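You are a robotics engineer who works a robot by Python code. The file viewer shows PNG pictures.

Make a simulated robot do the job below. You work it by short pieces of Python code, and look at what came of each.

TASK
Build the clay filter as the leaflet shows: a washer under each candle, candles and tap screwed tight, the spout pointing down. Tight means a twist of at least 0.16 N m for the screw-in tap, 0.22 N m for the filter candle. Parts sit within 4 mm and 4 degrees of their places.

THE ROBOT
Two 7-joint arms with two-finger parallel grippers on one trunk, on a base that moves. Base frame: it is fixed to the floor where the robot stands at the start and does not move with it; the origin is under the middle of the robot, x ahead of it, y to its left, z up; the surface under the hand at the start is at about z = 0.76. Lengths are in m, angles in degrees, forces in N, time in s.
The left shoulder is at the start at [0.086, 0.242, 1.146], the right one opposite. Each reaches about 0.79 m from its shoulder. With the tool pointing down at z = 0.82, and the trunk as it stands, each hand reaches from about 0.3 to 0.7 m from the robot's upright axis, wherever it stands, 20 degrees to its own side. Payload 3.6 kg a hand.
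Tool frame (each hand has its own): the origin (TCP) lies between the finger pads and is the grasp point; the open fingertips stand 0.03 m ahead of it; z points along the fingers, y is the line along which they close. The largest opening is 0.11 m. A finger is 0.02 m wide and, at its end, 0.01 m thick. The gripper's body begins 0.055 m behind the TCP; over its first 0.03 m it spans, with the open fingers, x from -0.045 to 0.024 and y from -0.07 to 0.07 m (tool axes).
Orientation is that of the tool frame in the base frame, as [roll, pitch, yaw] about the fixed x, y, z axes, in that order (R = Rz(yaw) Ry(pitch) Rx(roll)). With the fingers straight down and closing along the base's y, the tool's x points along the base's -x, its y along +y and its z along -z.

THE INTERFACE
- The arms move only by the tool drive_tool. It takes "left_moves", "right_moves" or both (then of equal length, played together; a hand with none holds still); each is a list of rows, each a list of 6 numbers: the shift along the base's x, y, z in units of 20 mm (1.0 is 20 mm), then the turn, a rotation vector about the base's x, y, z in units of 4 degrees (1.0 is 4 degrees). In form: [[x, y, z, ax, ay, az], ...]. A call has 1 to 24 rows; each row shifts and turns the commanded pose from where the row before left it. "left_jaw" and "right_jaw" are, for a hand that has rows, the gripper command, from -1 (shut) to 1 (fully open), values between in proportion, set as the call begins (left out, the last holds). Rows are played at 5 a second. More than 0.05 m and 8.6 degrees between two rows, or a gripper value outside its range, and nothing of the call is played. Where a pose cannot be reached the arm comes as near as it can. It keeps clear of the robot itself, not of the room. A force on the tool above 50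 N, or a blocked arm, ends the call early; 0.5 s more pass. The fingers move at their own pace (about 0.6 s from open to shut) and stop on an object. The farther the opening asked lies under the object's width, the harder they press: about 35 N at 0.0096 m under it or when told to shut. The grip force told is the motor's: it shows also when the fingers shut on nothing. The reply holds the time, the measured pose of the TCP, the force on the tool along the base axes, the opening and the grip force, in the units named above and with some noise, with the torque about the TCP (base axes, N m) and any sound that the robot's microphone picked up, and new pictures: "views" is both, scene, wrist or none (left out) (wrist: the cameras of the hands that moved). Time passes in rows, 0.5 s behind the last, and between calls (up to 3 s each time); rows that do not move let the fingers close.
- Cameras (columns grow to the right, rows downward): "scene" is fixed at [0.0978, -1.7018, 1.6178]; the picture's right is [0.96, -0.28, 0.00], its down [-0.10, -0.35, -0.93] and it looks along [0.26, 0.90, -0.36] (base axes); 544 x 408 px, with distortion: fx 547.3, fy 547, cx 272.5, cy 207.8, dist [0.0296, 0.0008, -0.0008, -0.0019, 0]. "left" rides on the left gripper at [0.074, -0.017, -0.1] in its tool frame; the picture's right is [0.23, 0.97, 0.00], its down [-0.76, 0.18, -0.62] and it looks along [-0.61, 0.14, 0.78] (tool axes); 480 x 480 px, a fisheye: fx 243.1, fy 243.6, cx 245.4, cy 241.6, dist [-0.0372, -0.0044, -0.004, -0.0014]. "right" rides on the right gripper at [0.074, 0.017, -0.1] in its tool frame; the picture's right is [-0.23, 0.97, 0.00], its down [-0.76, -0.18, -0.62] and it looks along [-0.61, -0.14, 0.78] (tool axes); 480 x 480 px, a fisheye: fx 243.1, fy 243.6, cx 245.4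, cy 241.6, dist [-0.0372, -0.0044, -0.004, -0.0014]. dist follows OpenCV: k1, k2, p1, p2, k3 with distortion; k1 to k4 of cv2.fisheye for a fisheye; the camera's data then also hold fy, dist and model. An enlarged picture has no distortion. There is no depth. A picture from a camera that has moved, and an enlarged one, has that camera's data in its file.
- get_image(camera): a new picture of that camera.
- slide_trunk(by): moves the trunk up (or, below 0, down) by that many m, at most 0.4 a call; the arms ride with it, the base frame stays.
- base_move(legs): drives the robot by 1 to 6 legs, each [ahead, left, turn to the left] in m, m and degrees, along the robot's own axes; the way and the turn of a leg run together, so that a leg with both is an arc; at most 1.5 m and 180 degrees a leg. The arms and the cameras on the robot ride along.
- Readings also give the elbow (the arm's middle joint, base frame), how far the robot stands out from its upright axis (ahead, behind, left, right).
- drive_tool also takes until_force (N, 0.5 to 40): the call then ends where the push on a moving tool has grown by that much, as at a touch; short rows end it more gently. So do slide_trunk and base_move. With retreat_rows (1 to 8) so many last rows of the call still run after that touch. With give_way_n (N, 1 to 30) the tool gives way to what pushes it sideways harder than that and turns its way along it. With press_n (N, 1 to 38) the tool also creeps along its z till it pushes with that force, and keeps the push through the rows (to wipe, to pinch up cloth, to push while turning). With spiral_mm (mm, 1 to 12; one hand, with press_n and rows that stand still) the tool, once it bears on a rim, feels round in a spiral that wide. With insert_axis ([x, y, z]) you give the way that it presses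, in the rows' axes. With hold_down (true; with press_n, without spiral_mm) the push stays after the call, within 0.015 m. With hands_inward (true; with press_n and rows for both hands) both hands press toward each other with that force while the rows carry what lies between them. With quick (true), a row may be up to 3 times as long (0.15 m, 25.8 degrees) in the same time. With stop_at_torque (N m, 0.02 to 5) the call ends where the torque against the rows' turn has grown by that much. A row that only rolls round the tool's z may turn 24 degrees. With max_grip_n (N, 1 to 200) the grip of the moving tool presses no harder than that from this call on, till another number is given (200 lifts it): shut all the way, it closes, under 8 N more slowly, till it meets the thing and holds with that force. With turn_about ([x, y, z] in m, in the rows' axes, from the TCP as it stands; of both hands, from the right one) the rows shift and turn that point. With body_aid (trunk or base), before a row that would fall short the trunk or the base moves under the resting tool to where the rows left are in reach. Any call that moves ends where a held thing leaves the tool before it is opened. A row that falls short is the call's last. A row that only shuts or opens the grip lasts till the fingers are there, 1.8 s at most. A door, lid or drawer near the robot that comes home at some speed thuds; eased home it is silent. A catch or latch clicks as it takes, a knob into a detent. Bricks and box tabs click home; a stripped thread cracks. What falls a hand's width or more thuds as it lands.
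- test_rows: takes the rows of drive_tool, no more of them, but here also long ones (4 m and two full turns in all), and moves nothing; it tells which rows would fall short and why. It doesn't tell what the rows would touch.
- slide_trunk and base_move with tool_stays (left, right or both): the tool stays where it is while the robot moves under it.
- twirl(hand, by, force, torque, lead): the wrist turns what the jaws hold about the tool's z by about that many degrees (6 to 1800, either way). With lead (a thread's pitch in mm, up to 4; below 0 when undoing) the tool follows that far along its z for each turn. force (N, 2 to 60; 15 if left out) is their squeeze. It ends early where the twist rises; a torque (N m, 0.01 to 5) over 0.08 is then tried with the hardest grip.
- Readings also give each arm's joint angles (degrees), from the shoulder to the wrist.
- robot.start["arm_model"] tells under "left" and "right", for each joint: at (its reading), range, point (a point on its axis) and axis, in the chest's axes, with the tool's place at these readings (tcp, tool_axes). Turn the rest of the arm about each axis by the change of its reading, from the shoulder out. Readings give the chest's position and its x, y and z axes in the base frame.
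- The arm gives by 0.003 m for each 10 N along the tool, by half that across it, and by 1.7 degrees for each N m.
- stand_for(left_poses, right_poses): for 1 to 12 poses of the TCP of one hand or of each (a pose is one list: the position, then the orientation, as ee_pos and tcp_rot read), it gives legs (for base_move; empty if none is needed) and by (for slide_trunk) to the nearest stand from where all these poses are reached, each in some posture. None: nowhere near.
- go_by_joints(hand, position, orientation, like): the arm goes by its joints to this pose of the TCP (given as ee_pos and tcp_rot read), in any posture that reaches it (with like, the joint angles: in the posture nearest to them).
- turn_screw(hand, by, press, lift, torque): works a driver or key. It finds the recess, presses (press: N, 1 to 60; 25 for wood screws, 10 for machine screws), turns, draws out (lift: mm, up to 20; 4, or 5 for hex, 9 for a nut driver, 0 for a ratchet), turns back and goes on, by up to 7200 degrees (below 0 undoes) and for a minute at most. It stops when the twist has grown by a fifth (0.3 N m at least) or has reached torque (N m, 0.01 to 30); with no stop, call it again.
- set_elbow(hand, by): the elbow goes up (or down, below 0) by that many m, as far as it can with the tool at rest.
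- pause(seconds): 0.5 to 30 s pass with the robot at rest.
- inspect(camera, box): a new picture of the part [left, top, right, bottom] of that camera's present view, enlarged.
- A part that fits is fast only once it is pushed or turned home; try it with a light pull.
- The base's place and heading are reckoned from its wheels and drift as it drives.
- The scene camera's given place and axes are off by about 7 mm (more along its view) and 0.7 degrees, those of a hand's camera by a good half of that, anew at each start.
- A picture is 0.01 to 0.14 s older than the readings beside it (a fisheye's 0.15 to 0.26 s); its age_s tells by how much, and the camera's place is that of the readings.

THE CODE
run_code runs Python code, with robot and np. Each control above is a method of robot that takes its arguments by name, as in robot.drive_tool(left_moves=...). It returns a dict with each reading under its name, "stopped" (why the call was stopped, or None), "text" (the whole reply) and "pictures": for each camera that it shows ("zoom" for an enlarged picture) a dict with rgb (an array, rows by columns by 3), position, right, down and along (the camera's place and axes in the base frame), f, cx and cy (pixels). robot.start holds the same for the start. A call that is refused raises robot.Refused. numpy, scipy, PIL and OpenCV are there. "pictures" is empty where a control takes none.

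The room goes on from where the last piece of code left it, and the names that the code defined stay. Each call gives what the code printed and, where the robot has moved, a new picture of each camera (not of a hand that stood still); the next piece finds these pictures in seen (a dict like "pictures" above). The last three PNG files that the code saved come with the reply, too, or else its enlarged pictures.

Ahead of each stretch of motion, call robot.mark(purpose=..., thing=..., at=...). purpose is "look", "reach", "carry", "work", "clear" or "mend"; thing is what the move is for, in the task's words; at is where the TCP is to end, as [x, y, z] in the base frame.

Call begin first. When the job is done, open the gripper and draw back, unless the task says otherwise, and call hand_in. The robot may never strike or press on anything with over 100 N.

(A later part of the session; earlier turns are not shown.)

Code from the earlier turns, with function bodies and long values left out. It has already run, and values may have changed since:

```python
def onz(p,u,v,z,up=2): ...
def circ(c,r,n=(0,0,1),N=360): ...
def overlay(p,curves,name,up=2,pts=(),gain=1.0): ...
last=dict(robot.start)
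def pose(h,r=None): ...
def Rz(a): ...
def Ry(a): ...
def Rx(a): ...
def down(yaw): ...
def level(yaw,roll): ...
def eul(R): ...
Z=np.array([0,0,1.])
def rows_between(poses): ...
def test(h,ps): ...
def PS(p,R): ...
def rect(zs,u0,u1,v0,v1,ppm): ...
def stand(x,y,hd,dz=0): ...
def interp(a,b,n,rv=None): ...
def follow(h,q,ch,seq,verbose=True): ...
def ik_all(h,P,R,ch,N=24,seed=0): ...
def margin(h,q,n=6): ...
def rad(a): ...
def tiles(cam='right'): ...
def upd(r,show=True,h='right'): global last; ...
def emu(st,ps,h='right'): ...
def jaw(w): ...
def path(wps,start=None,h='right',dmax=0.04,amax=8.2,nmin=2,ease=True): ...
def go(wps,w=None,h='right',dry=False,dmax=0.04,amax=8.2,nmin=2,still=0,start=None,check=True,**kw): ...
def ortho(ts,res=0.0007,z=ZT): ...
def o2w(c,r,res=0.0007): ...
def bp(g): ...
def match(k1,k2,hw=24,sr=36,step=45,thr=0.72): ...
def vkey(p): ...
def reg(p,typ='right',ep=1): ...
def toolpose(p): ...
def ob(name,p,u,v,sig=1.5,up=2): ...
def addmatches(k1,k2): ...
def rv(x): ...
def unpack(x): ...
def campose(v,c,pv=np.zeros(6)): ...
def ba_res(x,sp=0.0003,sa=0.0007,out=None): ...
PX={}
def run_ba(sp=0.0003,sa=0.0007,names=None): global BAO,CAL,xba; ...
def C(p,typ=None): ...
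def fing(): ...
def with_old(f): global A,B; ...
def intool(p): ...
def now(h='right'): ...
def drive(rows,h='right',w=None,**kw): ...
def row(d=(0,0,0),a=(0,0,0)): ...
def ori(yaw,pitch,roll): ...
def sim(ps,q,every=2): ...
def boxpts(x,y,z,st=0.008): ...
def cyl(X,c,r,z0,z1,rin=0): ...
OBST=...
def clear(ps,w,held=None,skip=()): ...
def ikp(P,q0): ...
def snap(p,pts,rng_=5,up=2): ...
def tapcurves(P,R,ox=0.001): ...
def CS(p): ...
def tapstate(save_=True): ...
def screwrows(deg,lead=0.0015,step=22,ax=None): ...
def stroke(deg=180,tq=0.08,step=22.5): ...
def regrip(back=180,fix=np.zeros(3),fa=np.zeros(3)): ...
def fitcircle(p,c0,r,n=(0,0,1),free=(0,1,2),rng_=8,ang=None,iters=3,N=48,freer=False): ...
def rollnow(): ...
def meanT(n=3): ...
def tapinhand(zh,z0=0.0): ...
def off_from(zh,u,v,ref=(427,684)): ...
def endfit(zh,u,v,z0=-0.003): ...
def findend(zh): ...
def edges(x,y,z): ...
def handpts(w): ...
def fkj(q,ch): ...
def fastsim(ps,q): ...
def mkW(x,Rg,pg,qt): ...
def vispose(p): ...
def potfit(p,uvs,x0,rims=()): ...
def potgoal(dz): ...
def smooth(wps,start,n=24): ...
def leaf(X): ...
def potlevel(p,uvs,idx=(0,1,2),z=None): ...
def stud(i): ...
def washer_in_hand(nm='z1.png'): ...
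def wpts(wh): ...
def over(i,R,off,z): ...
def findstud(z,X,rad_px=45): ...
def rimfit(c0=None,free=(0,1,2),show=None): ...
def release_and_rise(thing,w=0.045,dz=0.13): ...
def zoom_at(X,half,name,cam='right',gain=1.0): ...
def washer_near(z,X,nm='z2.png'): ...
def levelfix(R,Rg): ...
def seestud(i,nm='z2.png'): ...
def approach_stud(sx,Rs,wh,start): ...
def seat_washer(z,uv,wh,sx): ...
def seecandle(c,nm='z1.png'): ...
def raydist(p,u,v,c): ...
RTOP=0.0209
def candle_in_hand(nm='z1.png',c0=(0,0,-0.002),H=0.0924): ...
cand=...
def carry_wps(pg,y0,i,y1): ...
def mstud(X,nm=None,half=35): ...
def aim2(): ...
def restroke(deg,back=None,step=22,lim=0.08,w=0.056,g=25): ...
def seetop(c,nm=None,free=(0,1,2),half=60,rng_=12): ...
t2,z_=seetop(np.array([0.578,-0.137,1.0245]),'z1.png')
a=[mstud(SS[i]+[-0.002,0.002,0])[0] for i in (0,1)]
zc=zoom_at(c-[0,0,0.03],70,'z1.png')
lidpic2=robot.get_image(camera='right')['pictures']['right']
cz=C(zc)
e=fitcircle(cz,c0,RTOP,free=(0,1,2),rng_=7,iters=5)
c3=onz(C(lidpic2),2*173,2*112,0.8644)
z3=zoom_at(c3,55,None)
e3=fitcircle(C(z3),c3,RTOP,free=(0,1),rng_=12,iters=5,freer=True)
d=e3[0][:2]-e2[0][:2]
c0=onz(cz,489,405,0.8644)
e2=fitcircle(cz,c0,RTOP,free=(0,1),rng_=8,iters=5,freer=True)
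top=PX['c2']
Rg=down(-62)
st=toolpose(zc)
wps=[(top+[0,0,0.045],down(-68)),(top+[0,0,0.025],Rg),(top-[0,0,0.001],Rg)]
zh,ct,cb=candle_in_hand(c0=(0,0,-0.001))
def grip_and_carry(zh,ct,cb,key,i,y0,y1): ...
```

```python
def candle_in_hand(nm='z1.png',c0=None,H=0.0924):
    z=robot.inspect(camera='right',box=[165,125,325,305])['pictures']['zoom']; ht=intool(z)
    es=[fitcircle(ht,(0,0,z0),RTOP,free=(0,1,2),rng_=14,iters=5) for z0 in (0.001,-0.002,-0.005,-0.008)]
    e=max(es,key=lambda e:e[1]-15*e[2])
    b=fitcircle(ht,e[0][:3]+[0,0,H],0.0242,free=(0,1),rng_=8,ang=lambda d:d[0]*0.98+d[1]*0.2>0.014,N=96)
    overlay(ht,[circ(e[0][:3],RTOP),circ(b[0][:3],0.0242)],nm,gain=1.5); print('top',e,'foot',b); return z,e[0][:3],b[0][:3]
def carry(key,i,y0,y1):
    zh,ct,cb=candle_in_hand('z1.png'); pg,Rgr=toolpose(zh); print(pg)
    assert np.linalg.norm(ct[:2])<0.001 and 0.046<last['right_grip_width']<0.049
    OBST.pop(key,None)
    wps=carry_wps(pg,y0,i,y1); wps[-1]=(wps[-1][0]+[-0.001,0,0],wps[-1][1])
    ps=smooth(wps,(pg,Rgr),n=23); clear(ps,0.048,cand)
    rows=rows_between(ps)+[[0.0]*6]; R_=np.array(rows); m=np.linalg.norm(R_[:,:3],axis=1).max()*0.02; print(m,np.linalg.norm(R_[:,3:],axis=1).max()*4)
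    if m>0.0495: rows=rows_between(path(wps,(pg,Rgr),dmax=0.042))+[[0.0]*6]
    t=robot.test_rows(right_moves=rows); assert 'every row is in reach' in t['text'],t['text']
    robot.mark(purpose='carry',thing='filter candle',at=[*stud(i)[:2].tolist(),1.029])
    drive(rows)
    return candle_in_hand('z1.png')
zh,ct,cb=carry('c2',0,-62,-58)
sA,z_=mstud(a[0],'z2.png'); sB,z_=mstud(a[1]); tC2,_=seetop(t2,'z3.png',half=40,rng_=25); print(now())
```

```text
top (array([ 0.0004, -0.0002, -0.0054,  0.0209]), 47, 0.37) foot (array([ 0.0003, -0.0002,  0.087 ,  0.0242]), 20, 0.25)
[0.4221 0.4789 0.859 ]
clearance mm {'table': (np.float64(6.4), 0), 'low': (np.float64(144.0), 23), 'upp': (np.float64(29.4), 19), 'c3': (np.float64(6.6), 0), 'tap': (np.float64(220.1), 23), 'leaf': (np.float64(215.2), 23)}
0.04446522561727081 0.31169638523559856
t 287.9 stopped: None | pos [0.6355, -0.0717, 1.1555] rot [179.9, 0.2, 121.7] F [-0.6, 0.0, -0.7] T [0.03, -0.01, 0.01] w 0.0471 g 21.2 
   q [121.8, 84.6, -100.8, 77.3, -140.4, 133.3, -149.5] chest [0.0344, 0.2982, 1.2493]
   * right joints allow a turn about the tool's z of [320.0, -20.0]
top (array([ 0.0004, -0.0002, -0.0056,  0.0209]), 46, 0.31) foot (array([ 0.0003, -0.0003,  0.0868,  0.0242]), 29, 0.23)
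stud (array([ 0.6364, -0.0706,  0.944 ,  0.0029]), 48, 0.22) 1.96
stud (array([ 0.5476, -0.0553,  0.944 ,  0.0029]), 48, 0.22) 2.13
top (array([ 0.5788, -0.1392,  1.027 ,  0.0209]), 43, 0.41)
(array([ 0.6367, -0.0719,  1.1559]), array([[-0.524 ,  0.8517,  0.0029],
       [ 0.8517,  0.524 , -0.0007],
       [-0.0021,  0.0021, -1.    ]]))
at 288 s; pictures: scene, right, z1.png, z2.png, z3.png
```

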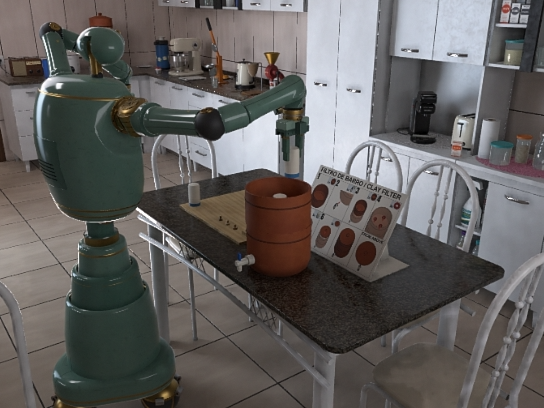

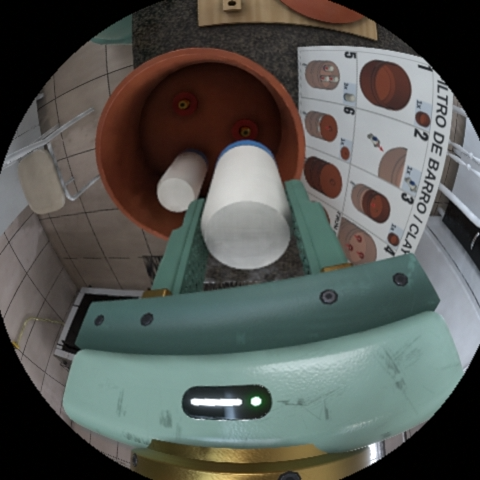

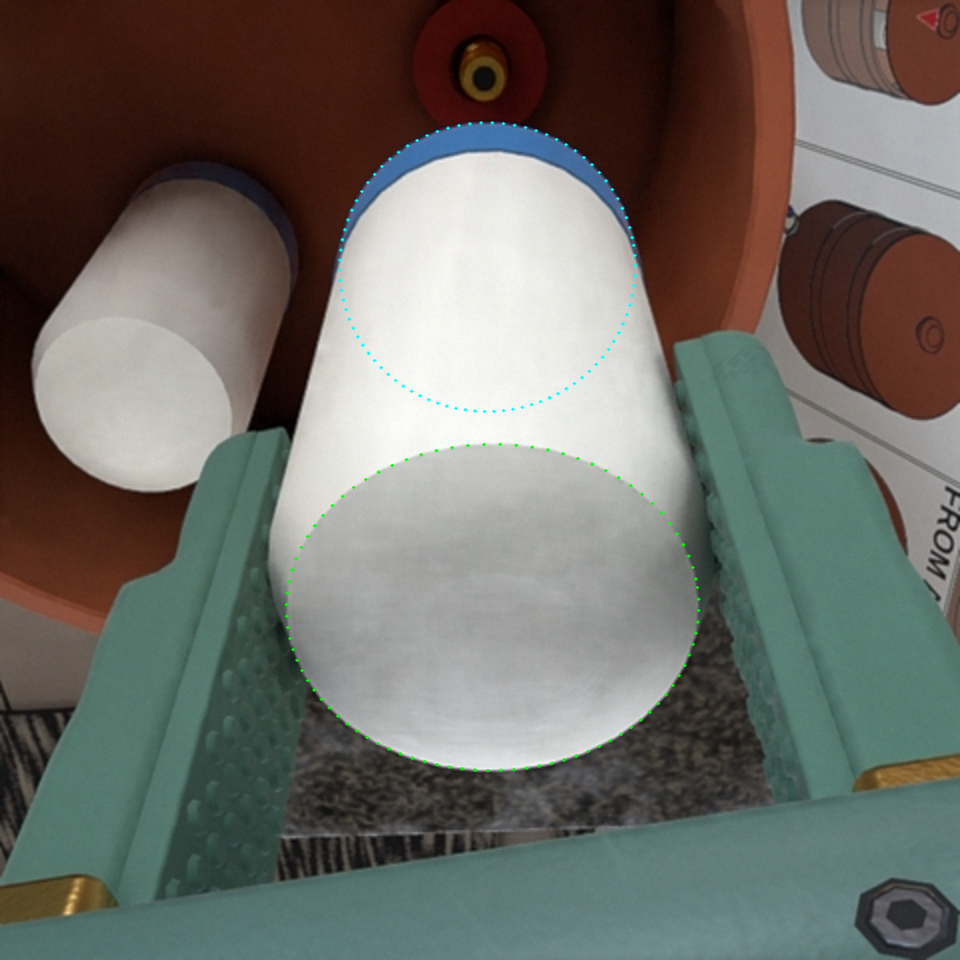

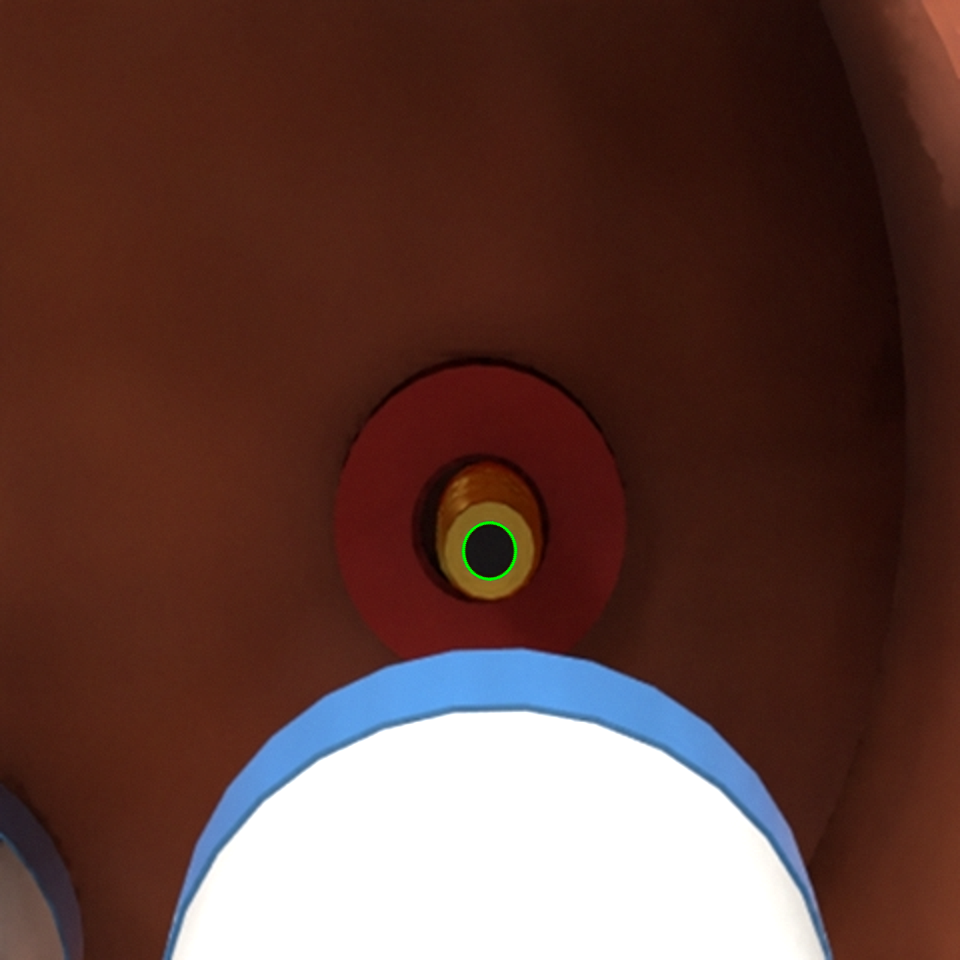

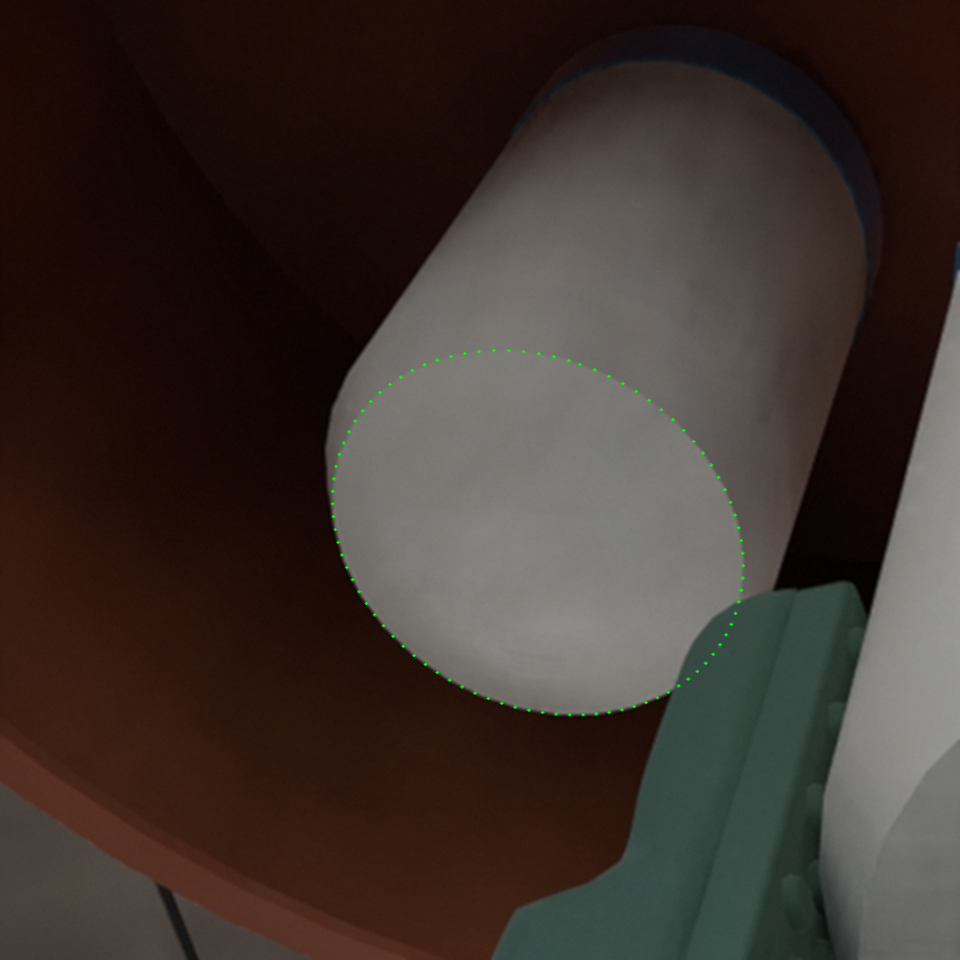

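```python
st=now(); Rs=down(-58)
Pg=np.array([0.6352,-0.0692,0.944+cb[2]+0.008])-Rs@[cb[0],cb[1],0]
go([(Pg+[0,0,0.05],Rs),(Pg,Rs)],start=st,dmax=0.025,still=1)
d10=(sA-sB)*0.0896/np.linalg.norm(sA-sB)
def aim0(nm='z1.png'):
    s_,z_=mstud(a[1],nm); tp,tR=toolpose(z_); off=s_+d10-(tp+tR@cb); print('off',off*1000,tp); return off
off=aim0(); print(now()[1])
```

```text
t 289.7 stopped: None | pos [0.636, -0.0674, 1.0357] rot [180.0, 0.2, 122.3] F [0.7, -0.8, -1.5] T [-0.04, -0.04, 0.0] w 0.0471 g 21.0 
   q [105.5, 87.2, -104.5, 81.3, -121.2, 103.1, -131.3] chest [0.0343, 0.2982, 1.2493]
   * right joints allow a turn about the tool's z of [300.0, -40.0]
stud (array([ 0.5487, -0.0534,  0.944 ,  0.0029]), 48, 0.38) 2.06
off [ 1.24   -0.4203 -4.7286] [ 0.6358 -0.0683  1.0355]
[[-0.5321  0.8466  0.0038]
 [ 0.8467  0.5321 -0.0007]
 [-0.0026  0.0029 -1.    ]]
at 290 s; pictures: scene, right, z1.png
```

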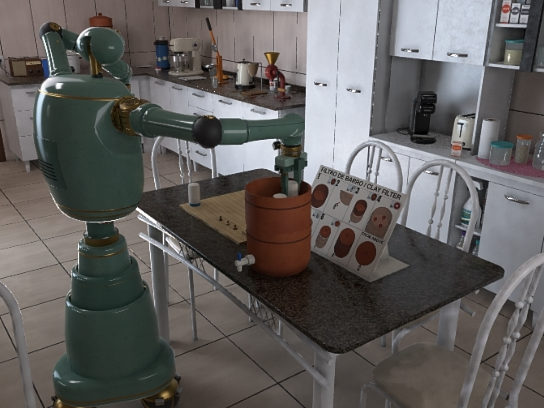

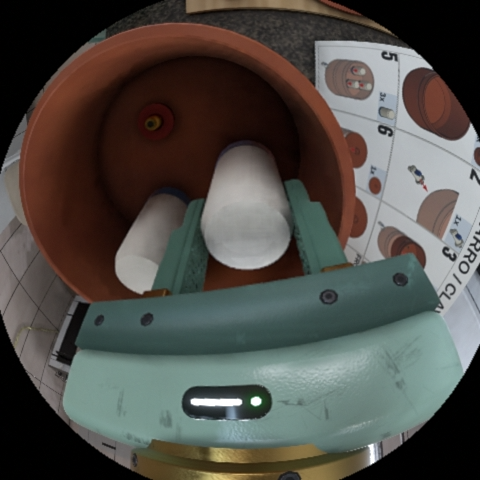

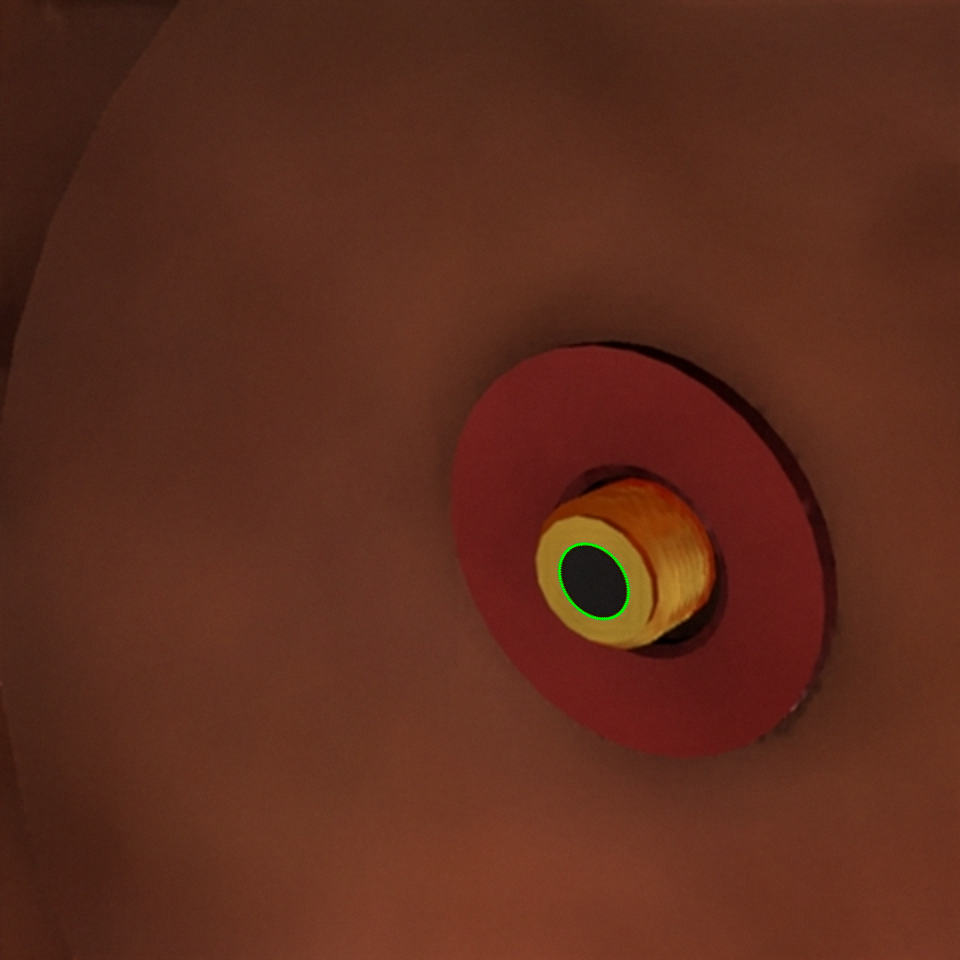

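```python
r=drive([row([0.0009,-0.0006,-0.002])]+[row([0,0,-0.001])]*15,until_force=2.5)
zh,ct,cb=candle_in_hand('z1.png'); off=aim0('z2.png')
```

```text
t 292.8 stopped: stopped in row 13 (right hand): the force on the tool changed by as much as was asked; the commanded pose now lies on the row's line, as far along as the tool got | pos [0.6341, -0.0678, 1.0255] rot [180.0, 0.1, 122.3] F [-0.5, -0.2, -1.3] T [0.06, 0.06, 0.0] w 0.0471 g 21.3 
   q [104.0, 86.9, -105.0, 80.7, -119.6, 100.5, -130.4] chest [0.0341, 0.2981, 1.2493]
   * right joints allow a turn about the tool's z of [300.0, -40.0]
   * stopped in row 13 (right hand) the force on the tool changed by as much as was asked; the commanded pose now lies on the row's line, as far along as the tool got
top (array([ 0.0001, -0.0002, -0.0052,  0.0209]), 47, 0.28) foot (array([ 0.0007, -0.0002,  0.0872,  0.0242]), 29, 0.42)
stud (array([ 0.5469, -0.0532,  0.944 ,  0.0029]), 48, 0.26) 2.17
off [ 0.3483 -0.2301  6.9096] [ 0.6354 -0.0687  1.0243]
at 293 s; pictures: scene, right, z1.png, z2.png
```

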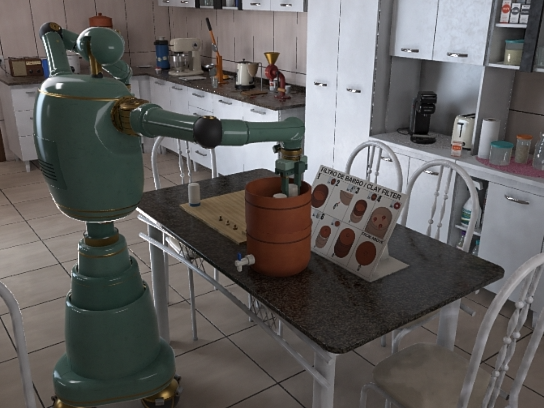

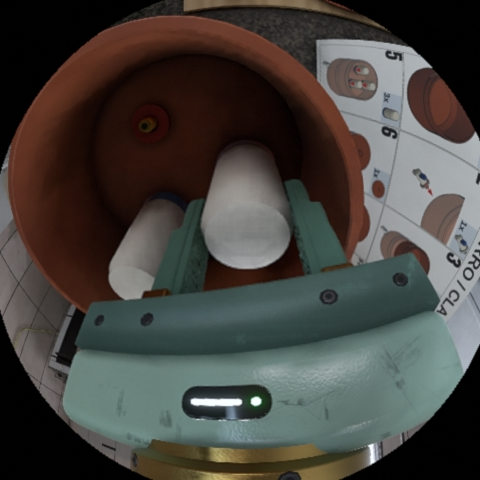

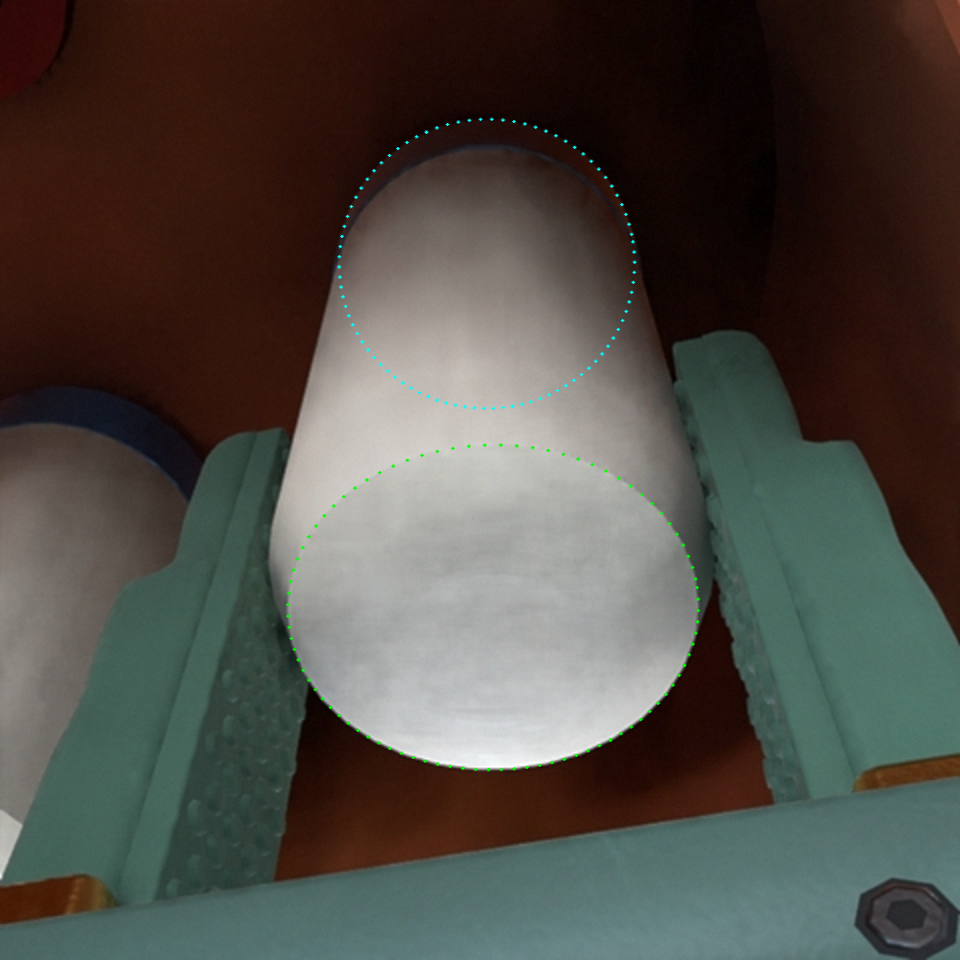

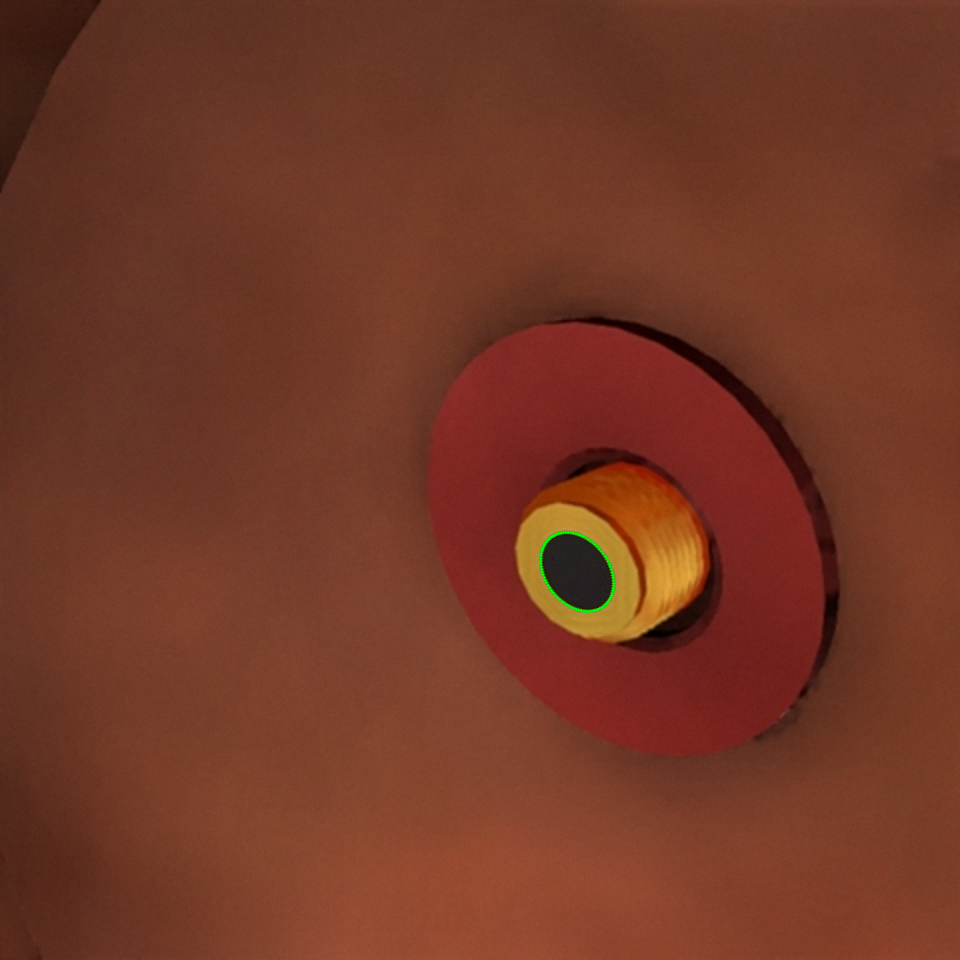

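```python
def run_down(at,first=286):
    robot.mark(purpose='work',thing='filter candle',at=at)
    r=drive(screwrows(first,lead=0.00175,step=22,ax=-Z),press_n=3,stop_at_torque=0.15); assert not r['stopped']
    for k in range(2):
        r=restroke(310,lim=0.1); assert not r['stopped']
        assert np.linalg.norm(last['right_wrist_force'][:2])<6
    n=1068-620-first
    r=restroke(n,back=n+90,step=16,lim=0.1)
    return r
r=run_down([0.635,-0.0685,1.02])
```

```text
t 295.9 stopped: None | pos [0.6373, -0.0677, 1.0235] rot [179.8, 0.2, -163.7] F [-1.4, -0.6, 0.9] T [-0.02, -0.01, 0.03] w 0.0471 g 21.1 
   q [84.5, 86.8, -84.5, 80.5, -121.1, 101.6, 154.9] chest [0.034, 0.2982, 1.2493]
   * right joints allow a turn about the tool's z of [10.0, -320.0]
t 299.4 stopped: None | pos [0.6364, -0.0671, 1.0231] rot [-179.9, -0.1, 146.7] F [-0.4, -1.0, -1.1] T [0.02, 0.02, 0.0] w 0.0562 g 0.0 
   q [77.5, 86.8, -77.2, 80.5, -121.8, 102.0, -155.7] chest [0.0342, 0.2982, 1.2493]
   * right joints allow a turn about the tool's z of [320.0, -10.0]
t 303.4 stopped: None | pos [0.6347, -0.0684, 1.021] rot [-180.0, 0.0, -163.8] F [-3.1, 0.1, 1.6] T [-0.02, 0.03, 0.05] w 0.0473 g 21.3 
   q [61.3, 86.3, -60.0, 80.4, -123.7, 103.3, 154.1] chest [0.0333, 0.2974, 1.2502]
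   * right joints allow a turn about the tool's z of [10.0, -320.0]
t 307.3 stopped: None | pos [0.6355, -0.0681, 1.0214] rot [179.9, 0.2, 146.7] F [0.6, 1.2, 0.8] T [-0.02, -0.01, 0.05] w 0.0564 g 0.1 
   q [61.5, 86.5, -60.3, 80.7, -123.6, 102.8, -155.9] chest [0.0342, 0.2976, 1.2499]
   * right joints allow a turn about the tool's z of [320.0, -10.0]
t 311.3 stopped: None | pos [0.6352, -0.0686, 1.0206] rot [179.9, 0.3, -163.8] F [-0.8, 0.0, 1.0] T [-0.08, 0.03, 0.03] w 0.0474 g 21.2 
   q [47.0, 85.9, -44.6, 80.7, -125.2, 104.1, 153.7] chest [0.034, 0.2977, 1.2499]
   * right joints allow a turn about the tool's z of [20.0, -320.0]
t 314.4 stopped: None | pos [0.636, -0.0675, 1.0197] rot [180.0, 0.1, 88.6] F [0.5, -0.9, -0.1] T [-0.03, -0.01, 0.01] w 0.0564 g 0.1 
   q [52.1, 85.8, -50.2, 80.6, -125.0, 103.8, -98.2] chest [0.0343, 0.2977, 1.2499]
   * right joints allow a turn about the tool's z of [270.0, -70.0]
t 317.7 stopped: None | pos [0.6364, -0.0694, 1.0178] rot [180.0, 0.1, -74.0] F [-2.4, -3.0, -0.3] T [-0.03, -0.06, 0.04] w 0.0478 g 20.4 
   q [44.7, 85.2, -41.7, 80.2, -126.3, 105.1, 63.3] chest [0.0338, 0.2973, 1.2499]
   * right joints allow a turn about the tool's z of [110.0, -230.0]
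at 318 s; pictures: scene, right
```

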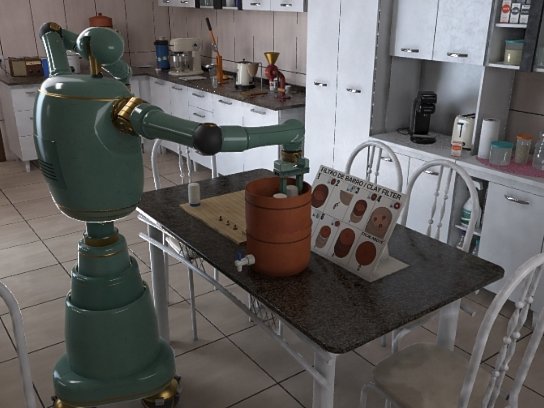

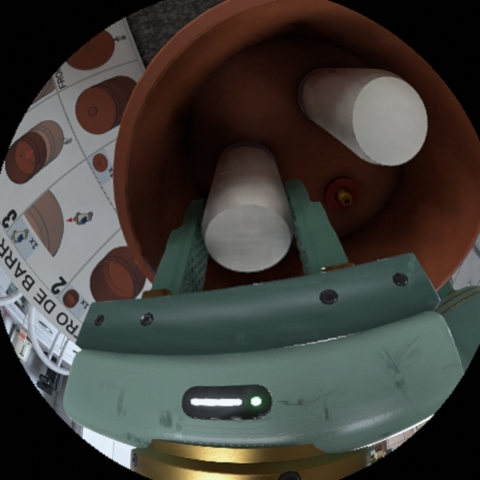

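```python
def tighten(first=15,goal=0.33,nmax=5):
    d=first; tot=0
    for k in range(nmax):
        r=drive(screwrows(d,lead=0.00175,step=4,ax=-Z)); tot+=d; T=last['right_torque'][2]; print('turned',tot,'twist',T)
        if T>0.27: print(meanT(1)); return
        d=float(np.clip((goal-T)/0.019,3,15))
tighten()
```

```text
t 318.8 stopped: None | pos [0.6363, -0.0694, 1.0177] rot [-180.0, 0.1, -88.5] F [-1.3, -2.4, 0.7] T [0.08, -0.05, 0.19] w 0.0478 g 20.9 
   q [43.9, 85.2, -40.9, 80.2, -126.4, 105.2, 77.8] chest [0.0339, 0.2973, 1.2499]
   * right joints allow a turn about the tool's z of [90.0, -250.0]
turned 15 twist 0.19
t 319.6 stopped: None | pos [0.6362, -0.0694, 1.0177] rot [-179.9, 0.1, -95.4] F [-1.5, -2.8, 1.4] T [0.01, -0.01, 0.45] w 0.0478 g 20.9 
   q [43.5, 85.2, -40.5, 80.3, -126.5, 105.2, 84.8] chest [0.0338, 0.2972, 1.2499]
   * right joints allow a turn about the tool's z of [100.0, -250.0]
turned 22.36842105263158 twist 0.45
[[ 0.01 -0.01  0.45]
 [ 0.02  0.03  0.43]]
at 320 s; pictures: scene, right
```

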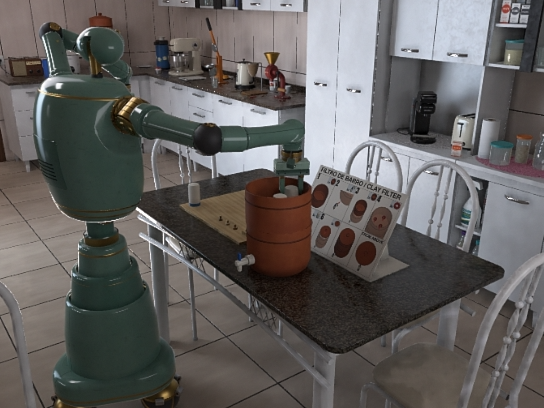

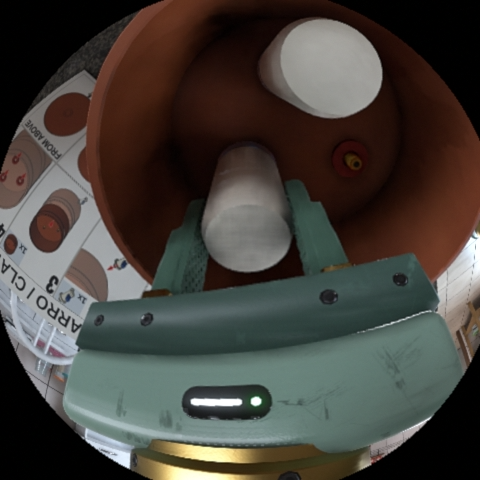

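```python
print([k for k in last if 'stopped' not in k and 'left' not in k and 'right' not in k])
release_and_rise('filter candle',w=0.057,dz=0.088)
t0,z_=seetop(np.array([0.636,-0.069,1.026]),'z2.png'); st=now(); print(st)
c=PX['c3'].copy(); Rg=down(-125)
wps=[(np.array([0.56,0.1,1.105]),down(-228)),(np.array([0.41,0.46,1.01]),down(-142)),(c+[0,0,0.063],Rg)]
ps=path(wps,st); print(len(ps)); clear(ps,0.072)
robot.mark(purpose='reach',thing='filter candle',at=c.tolist())
go(wps,start=st,w=0.072,still=1,max_grip_n=200)
top,zc=seetop(c,'z1.png',rng_=30)
```

```text
['text', 't', 'robot x, y, heading', 'stands out', 'chest position', 'chest axes', 'pictures', 'arm_model']
t 322.8 stopped: None | pos [0.6346, -0.0677, 1.1063] rot [-180.0, 0.0, -96.1] F [0.3, -0.8, -0.2] T [-0.01, 0.02, 0.03] w 0.0573 g 0.1 
   q [56.4, 84.8, -37.6, 80.2, -141.6, 128.5, 72.4] chest [0.0343, 0.2977, 1.2499]
   * right joints allow a turn about the tool's z of [110.0, -240.0]
top (array([ 0.6355, -0.0696,  1.0307,  0.0209]), 22, 1.58)
(array([ 0.6362, -0.0661,  1.1056]), array([[-0.1081, -0.9941, -0.0013],
       [-0.9941,  0.1081,  0.0041],
       [-0.004 ,  0.0018, -1.    ]]))
21
clearance mm {'table': (np.float64(135.9), 20), 'low': (np.float64(155.3), 4), 'upp': (np.float64(36.4), 4), 'c3': (np.float64(31.1), 20), 'tap': (np.float64(231.6), 1), 'leaf': (np.float64(200.5), 0)}
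t 327.2 stopped: None | pos [0.3843, 0.5176, 0.9284] rot [180.0, -0.1, 55.4] F [-0.6, -0.2, -0.9] T [-0.01, 0.03, 0.0] w 0.0726 g 0.0 
   q [75.6, 7.0, -87.7, 82.7, -143.1, 105.5, 16.2] chest [0.035, 0.298, 1.2504]
   * right joints allow a turn about the tool's z of [170.0, -200.0]
top (array([0.3811, 0.5204, 0.8628, 0.0209]), 44, 0.39)
at 327 s; pictures: scene, right, z2.png, z1.png
```

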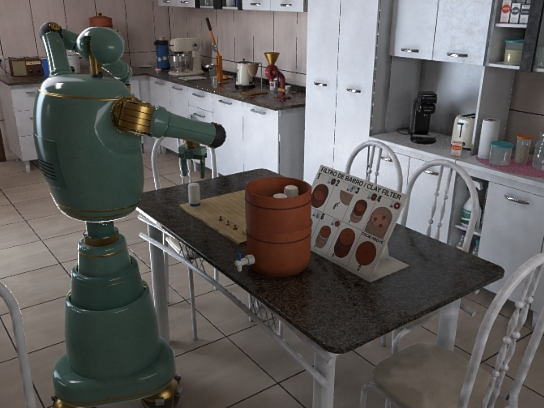

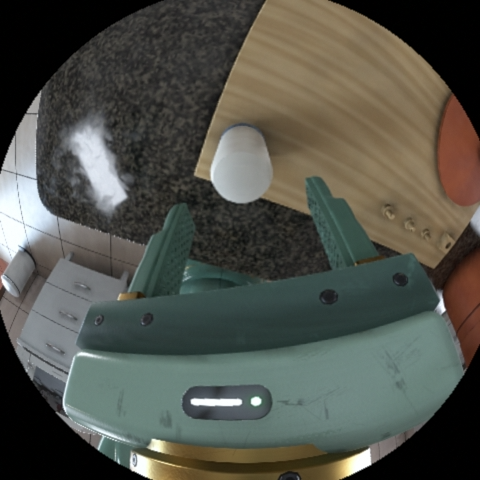

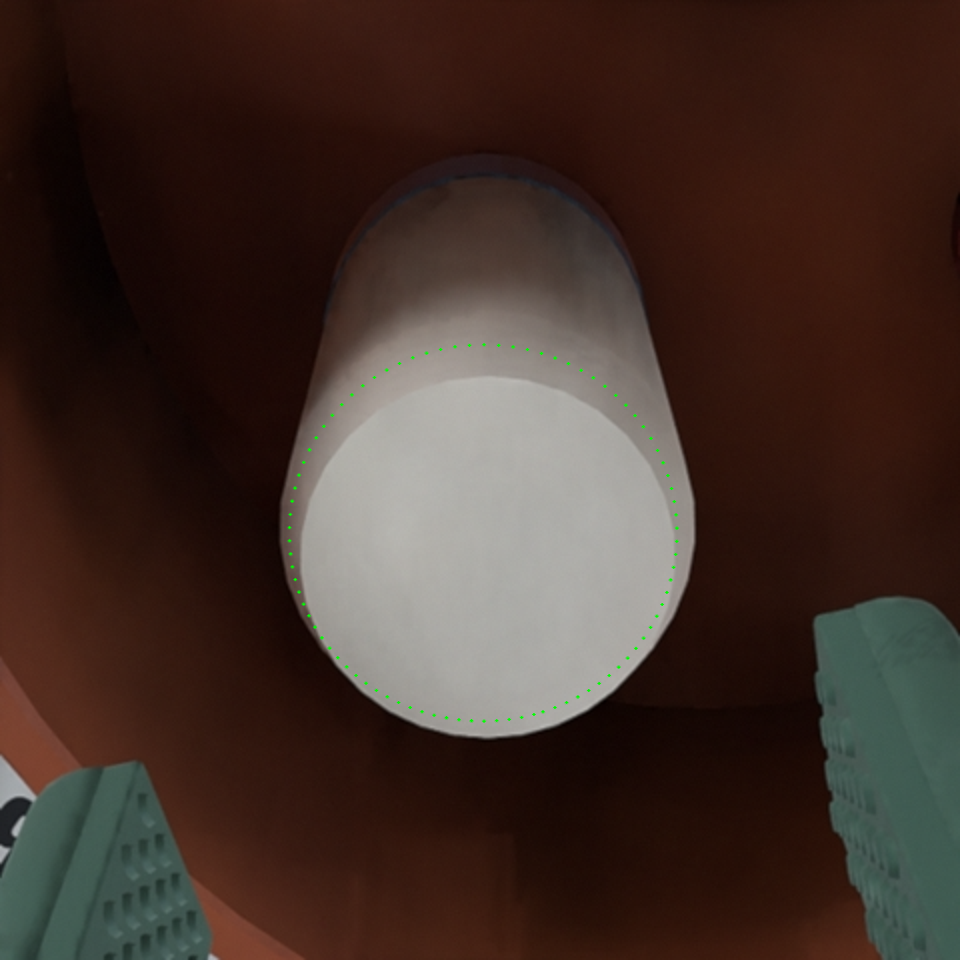

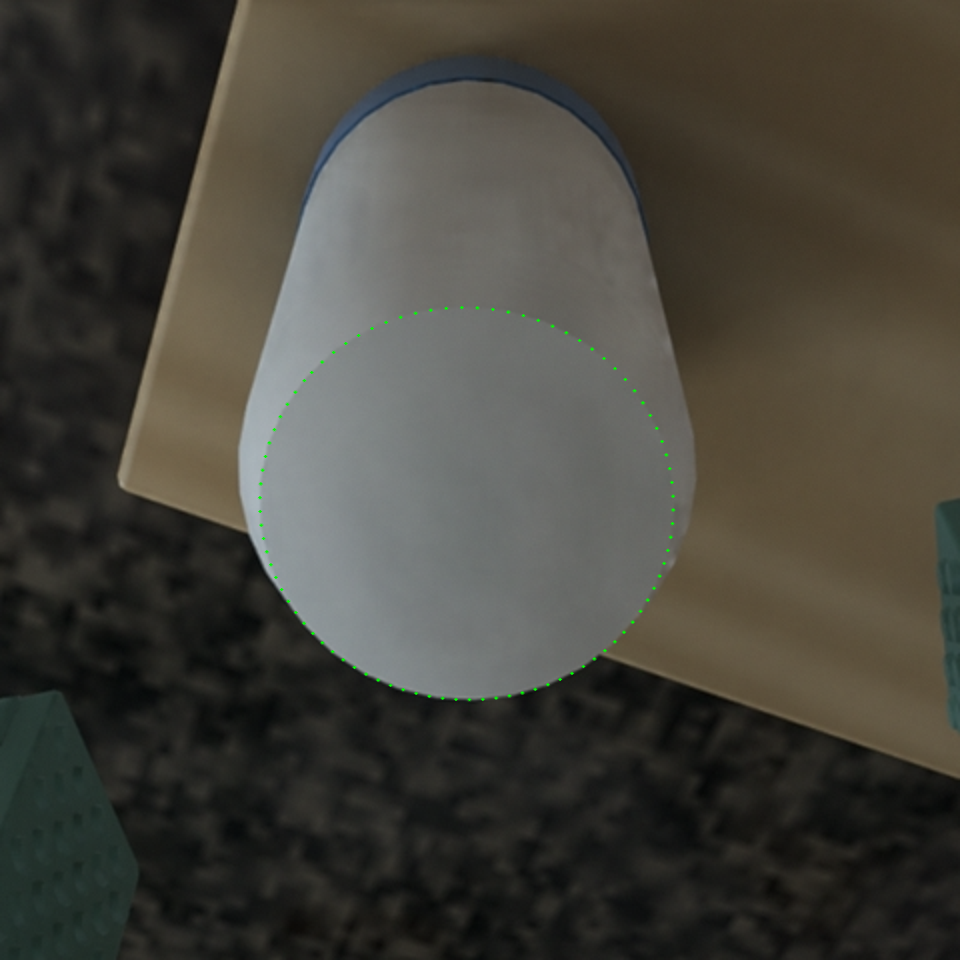

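```python
go([(top+[0,0,0.03],Rg),(top-[0,0,0.000],Rg)],start=toolpose(zc),dmax=0.025,still=2)
zh,ct,cb=candle_in_hand('z2.png'); tp,tR=toolpose(zh)
assert np.linalg.norm(ct)<0.005
d=tR@np.array([(ct[0]*2+cb[0])/3+0.0002,ct[1],max(0.0005,ct[2]+0.002)])
drive([row(d),row(),row(),row()],w=0.0,max_grip_n=25)
zh,ct,cb=carry('c3',1,-125,-48)
sB,z_=mstud(a[1],'z2.png'); print(now())
```

```text
t 328.4 stopped: None | pos [0.3792, 0.5206, 0.8622] rot [-179.9, -0.1, 54.9] F [0.6, 0.0, -0.4] T [-0.02, 0.0, 0.01] w 0.0726 g 0.1 
   q [69.8, 4.2, -91.2, 74.7, -143.5, 96.4, 17.8] chest [0.0343, 0.2996, 1.2495]
   * left_mean force [-0.07, -0.28, 0.48]
   * right_mean force [-0.11, -0.27, -0.29]
   * right joints allow a turn about the tool's z of [160.0, -200.0]
top (array([-0.0005,  0.0017, -0.0023,  0.0209]), 42, 0.41) foot (array([-0.0002,  0.0018,  0.0901,  0.0242]), 29, 0.26)
t 329.7 stopped: None | pos [0.3815, 0.5201, 0.8617] rot [-180.0, 0.0, 54.7] F [1.2, 0.1, 0.2] T [-0.01, -0.03, 0.01] w 0.0467 g 9.1 
   q [69.8, 4.4, -91.2, 74.8, -143.5, 96.5, 17.8] chest [0.0343, 0.2996, 1.2495]
   * left_mean force [-0.1, -0.14, -0.07]
   * right_mean force [0.32, 0.09, 0.01]
   * right joints allow a turn about the tool's z of [160.0, -200.0]
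top (array([ 0.0008,  0.0009, -0.0031,  0.0209]), 42, 0.3) foot (array([0.001 , 0.001 , 0.0893, 0.0242]), 29, 0.45)
[0.38   0.5216 0.8613]
Traceback (most recent call last):
  File "code122", line 6, in <module>
    zh,ct,cb=carry('c3',1,-125,-48)
             ~~~~~^^^^^^^^^^^^^^^^^
  File "code116", line 9, in carry
    assert np.linalg.norm(ct[:2])<0.001 and 0.046<last['right_grip_width']<0.049
           ^^^^^^^^^^^^^^^^^^^^^^^^^^^^^^^^^^^^^^^^^^^^^^^^^^^^^^^^^^^^^^^^^^^^^
AssertionError
at 330 s; pictures: scene, right, z2.png, z1.png
```

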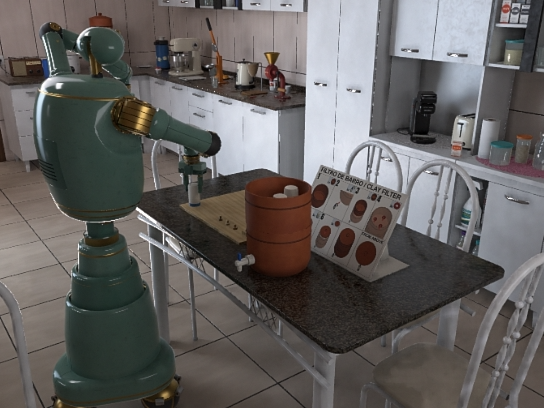

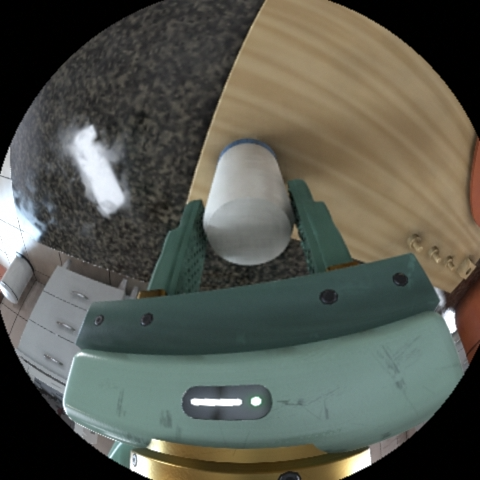

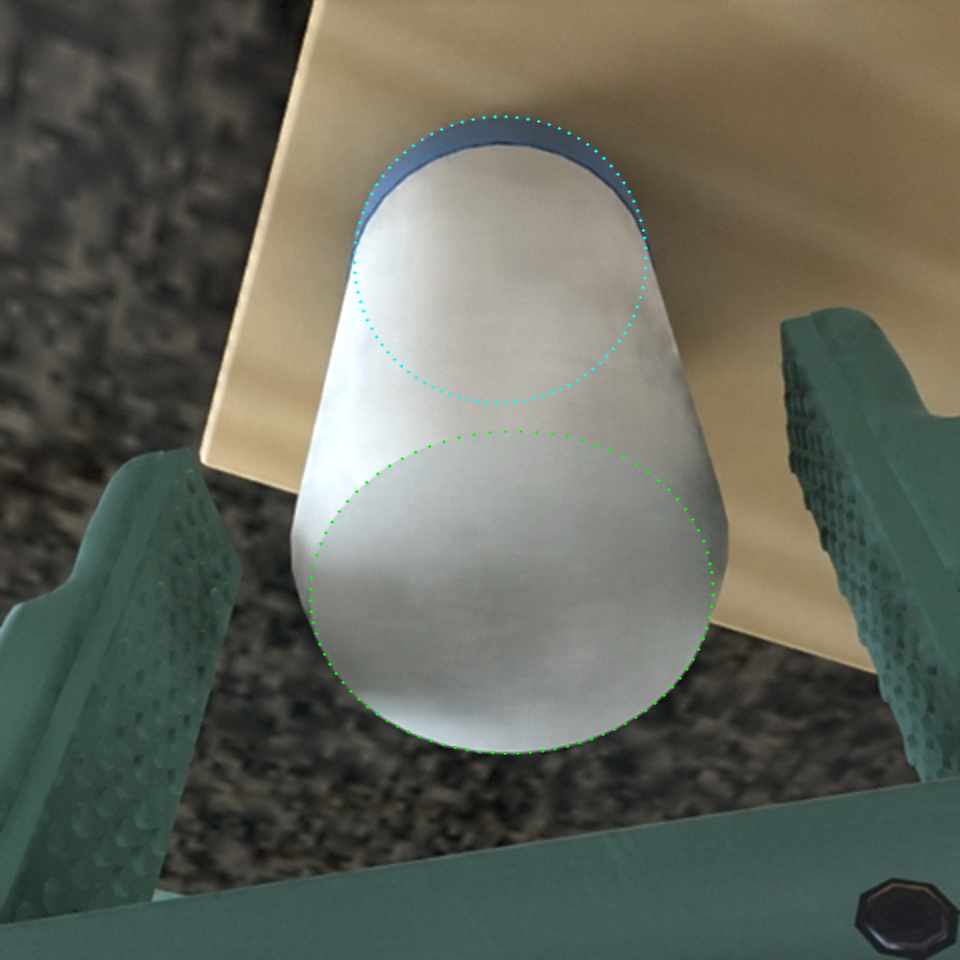

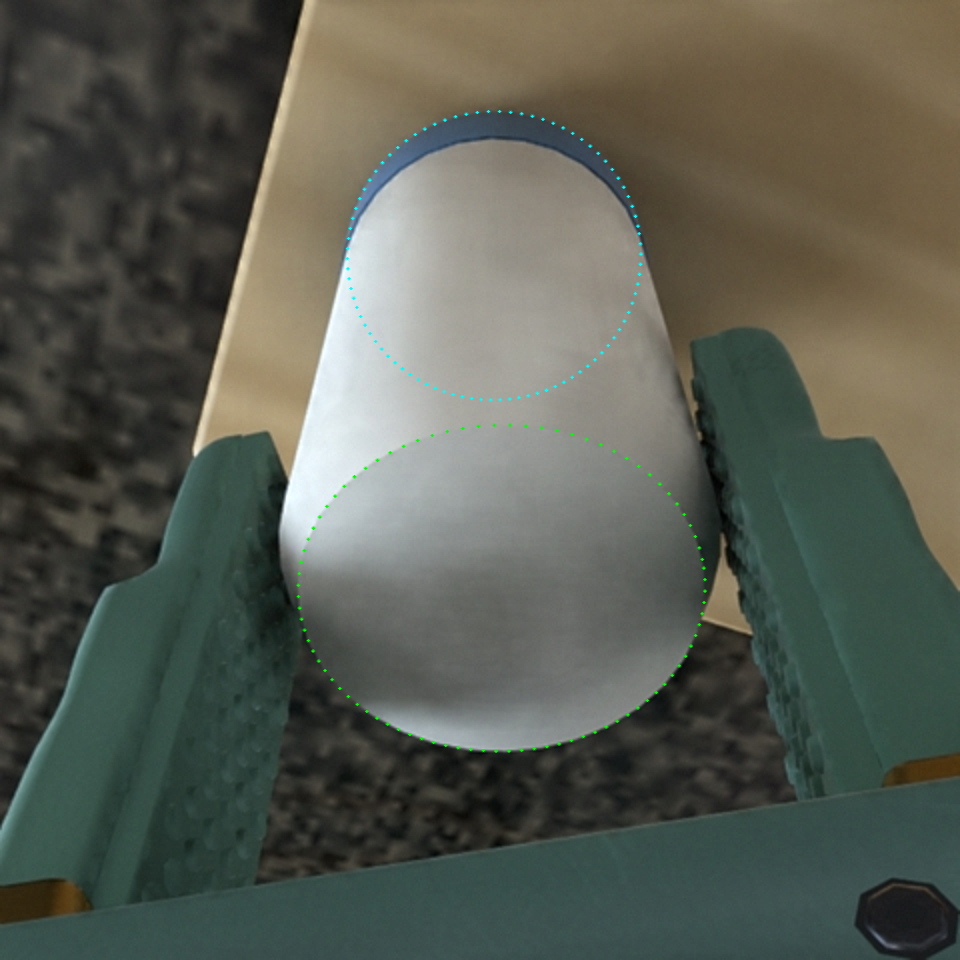

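```python
upd(robot.pause(seconds=0.5))
def carry(key,i,y0,y1):
    zh,ct,cb=candle_in_hand('z1.png'); pg,Rgr=toolpose(zh); print(pg)
    assert np.linalg.norm(ct[:2])<0.0015 and 0.046<last['right_grip_width']<0.049 and last['right_gripper_force']>15
    OBST.pop(key,None)
    wps=carry_wps(pg,y0,i,y1); wps[-1]=(wps[-1][0]+[-0.001,0,0],wps[-1][1])
    ps=smooth(wps,(pg,Rgr),n=23); clear(ps,0.048,cand)
    rows=rows_between(ps)+[[0.0]*6]; R_=np.array(rows); m=np.linalg.norm(R_[:,:3],axis=1).max()*0.02; print(m,np.linalg.norm(R_[:,3:],axis=1).max()*4)
    if m>0.0495: rows=rows_between(path(wps,(pg,Rgr),dmax=0.042))+[[0.0]*6]
    t=robot.test_rows(right_moves=rows); assert 'every row is in reach' in t['text'],t['text']
    robot.mark(purpose='carry',thing='filter candle',at=[*stud(i)[:2].tolist(),1.029])
    drive(rows)
    return candle_in_hand('z1.png')
zh,ct,cb=carry('c3',1,-125,-48)
sB,z_=mstud(a[1],'z2.png'); print(now())
```

```text
t 330.2 stopped: None | pos [0.3817, 0.5202, 0.8616] rot [-179.8, 0.1, 54.9] F [0.0, 0.0, 1.4] T [-0.01, 0.07, 0.04] w 0.0467 g 24.2 
   q [69.8, 4.3, -91.1, 74.6, -143.3, 96.4, 17.5] chest [0.0342, 0.2995, 1.2495]
   * left_mean force [0.56, 0.35, -0.03]
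   * right_mean force [0.39, -0.22, 1.12]
top (array([ 0.0002, -0.0003, -0.0024,  0.0209]), 44, 0.39) foot (array([0.0005, 0.0004, 0.09  , 0.0242]), 29, 0.24)
[0.381  0.5211 0.862 ]
clearance mm {'table': (np.float64(9.4), 0), 'low': (np.float64(144.0), 23), 'upp': (np.float64(28.7), 20), 'tap': (np.float64(221.0), 23), 'leaf': (np.float64(272.3), 16)}
0.04666101309157921 6.990187421355689
t 335.2 stopped: None | pos [0.5468, -0.057, 1.1553] rot [179.9, -0.1, 131.8] F [-0.4, -0.3, -0.6] T [0.03, 0.0, 0.0] w 0.0467 g 20.8 
   q [109.8, 98.4, -84.3, 103.2, -142.3, 141.5, -152.5] chest [0.0339, 0.2975, 1.2493]
   * right joints allow a turn about the tool's z of [340.0, -20.0]
top (array([ 0.0002, -0.0003, -0.0025,  0.0209]), 47, 0.43) foot (array([0.0005, 0.0004, 0.0899, 0.0242]), 29, 0.24)
stud (array([ 0.5471, -0.0546,  0.944 ,  0.0029]), 48, 0.33) 1.71
(array([ 0.5463, -0.0556,  1.1556]), array([[-0.6663,  0.7457, -0.0002],
       [ 0.7457,  0.6663,  0.0039],
       [ 0.0031,  0.0024, -1.    ]]))
at 335 s; pictures: scene, right, z1.png, z2.png
```

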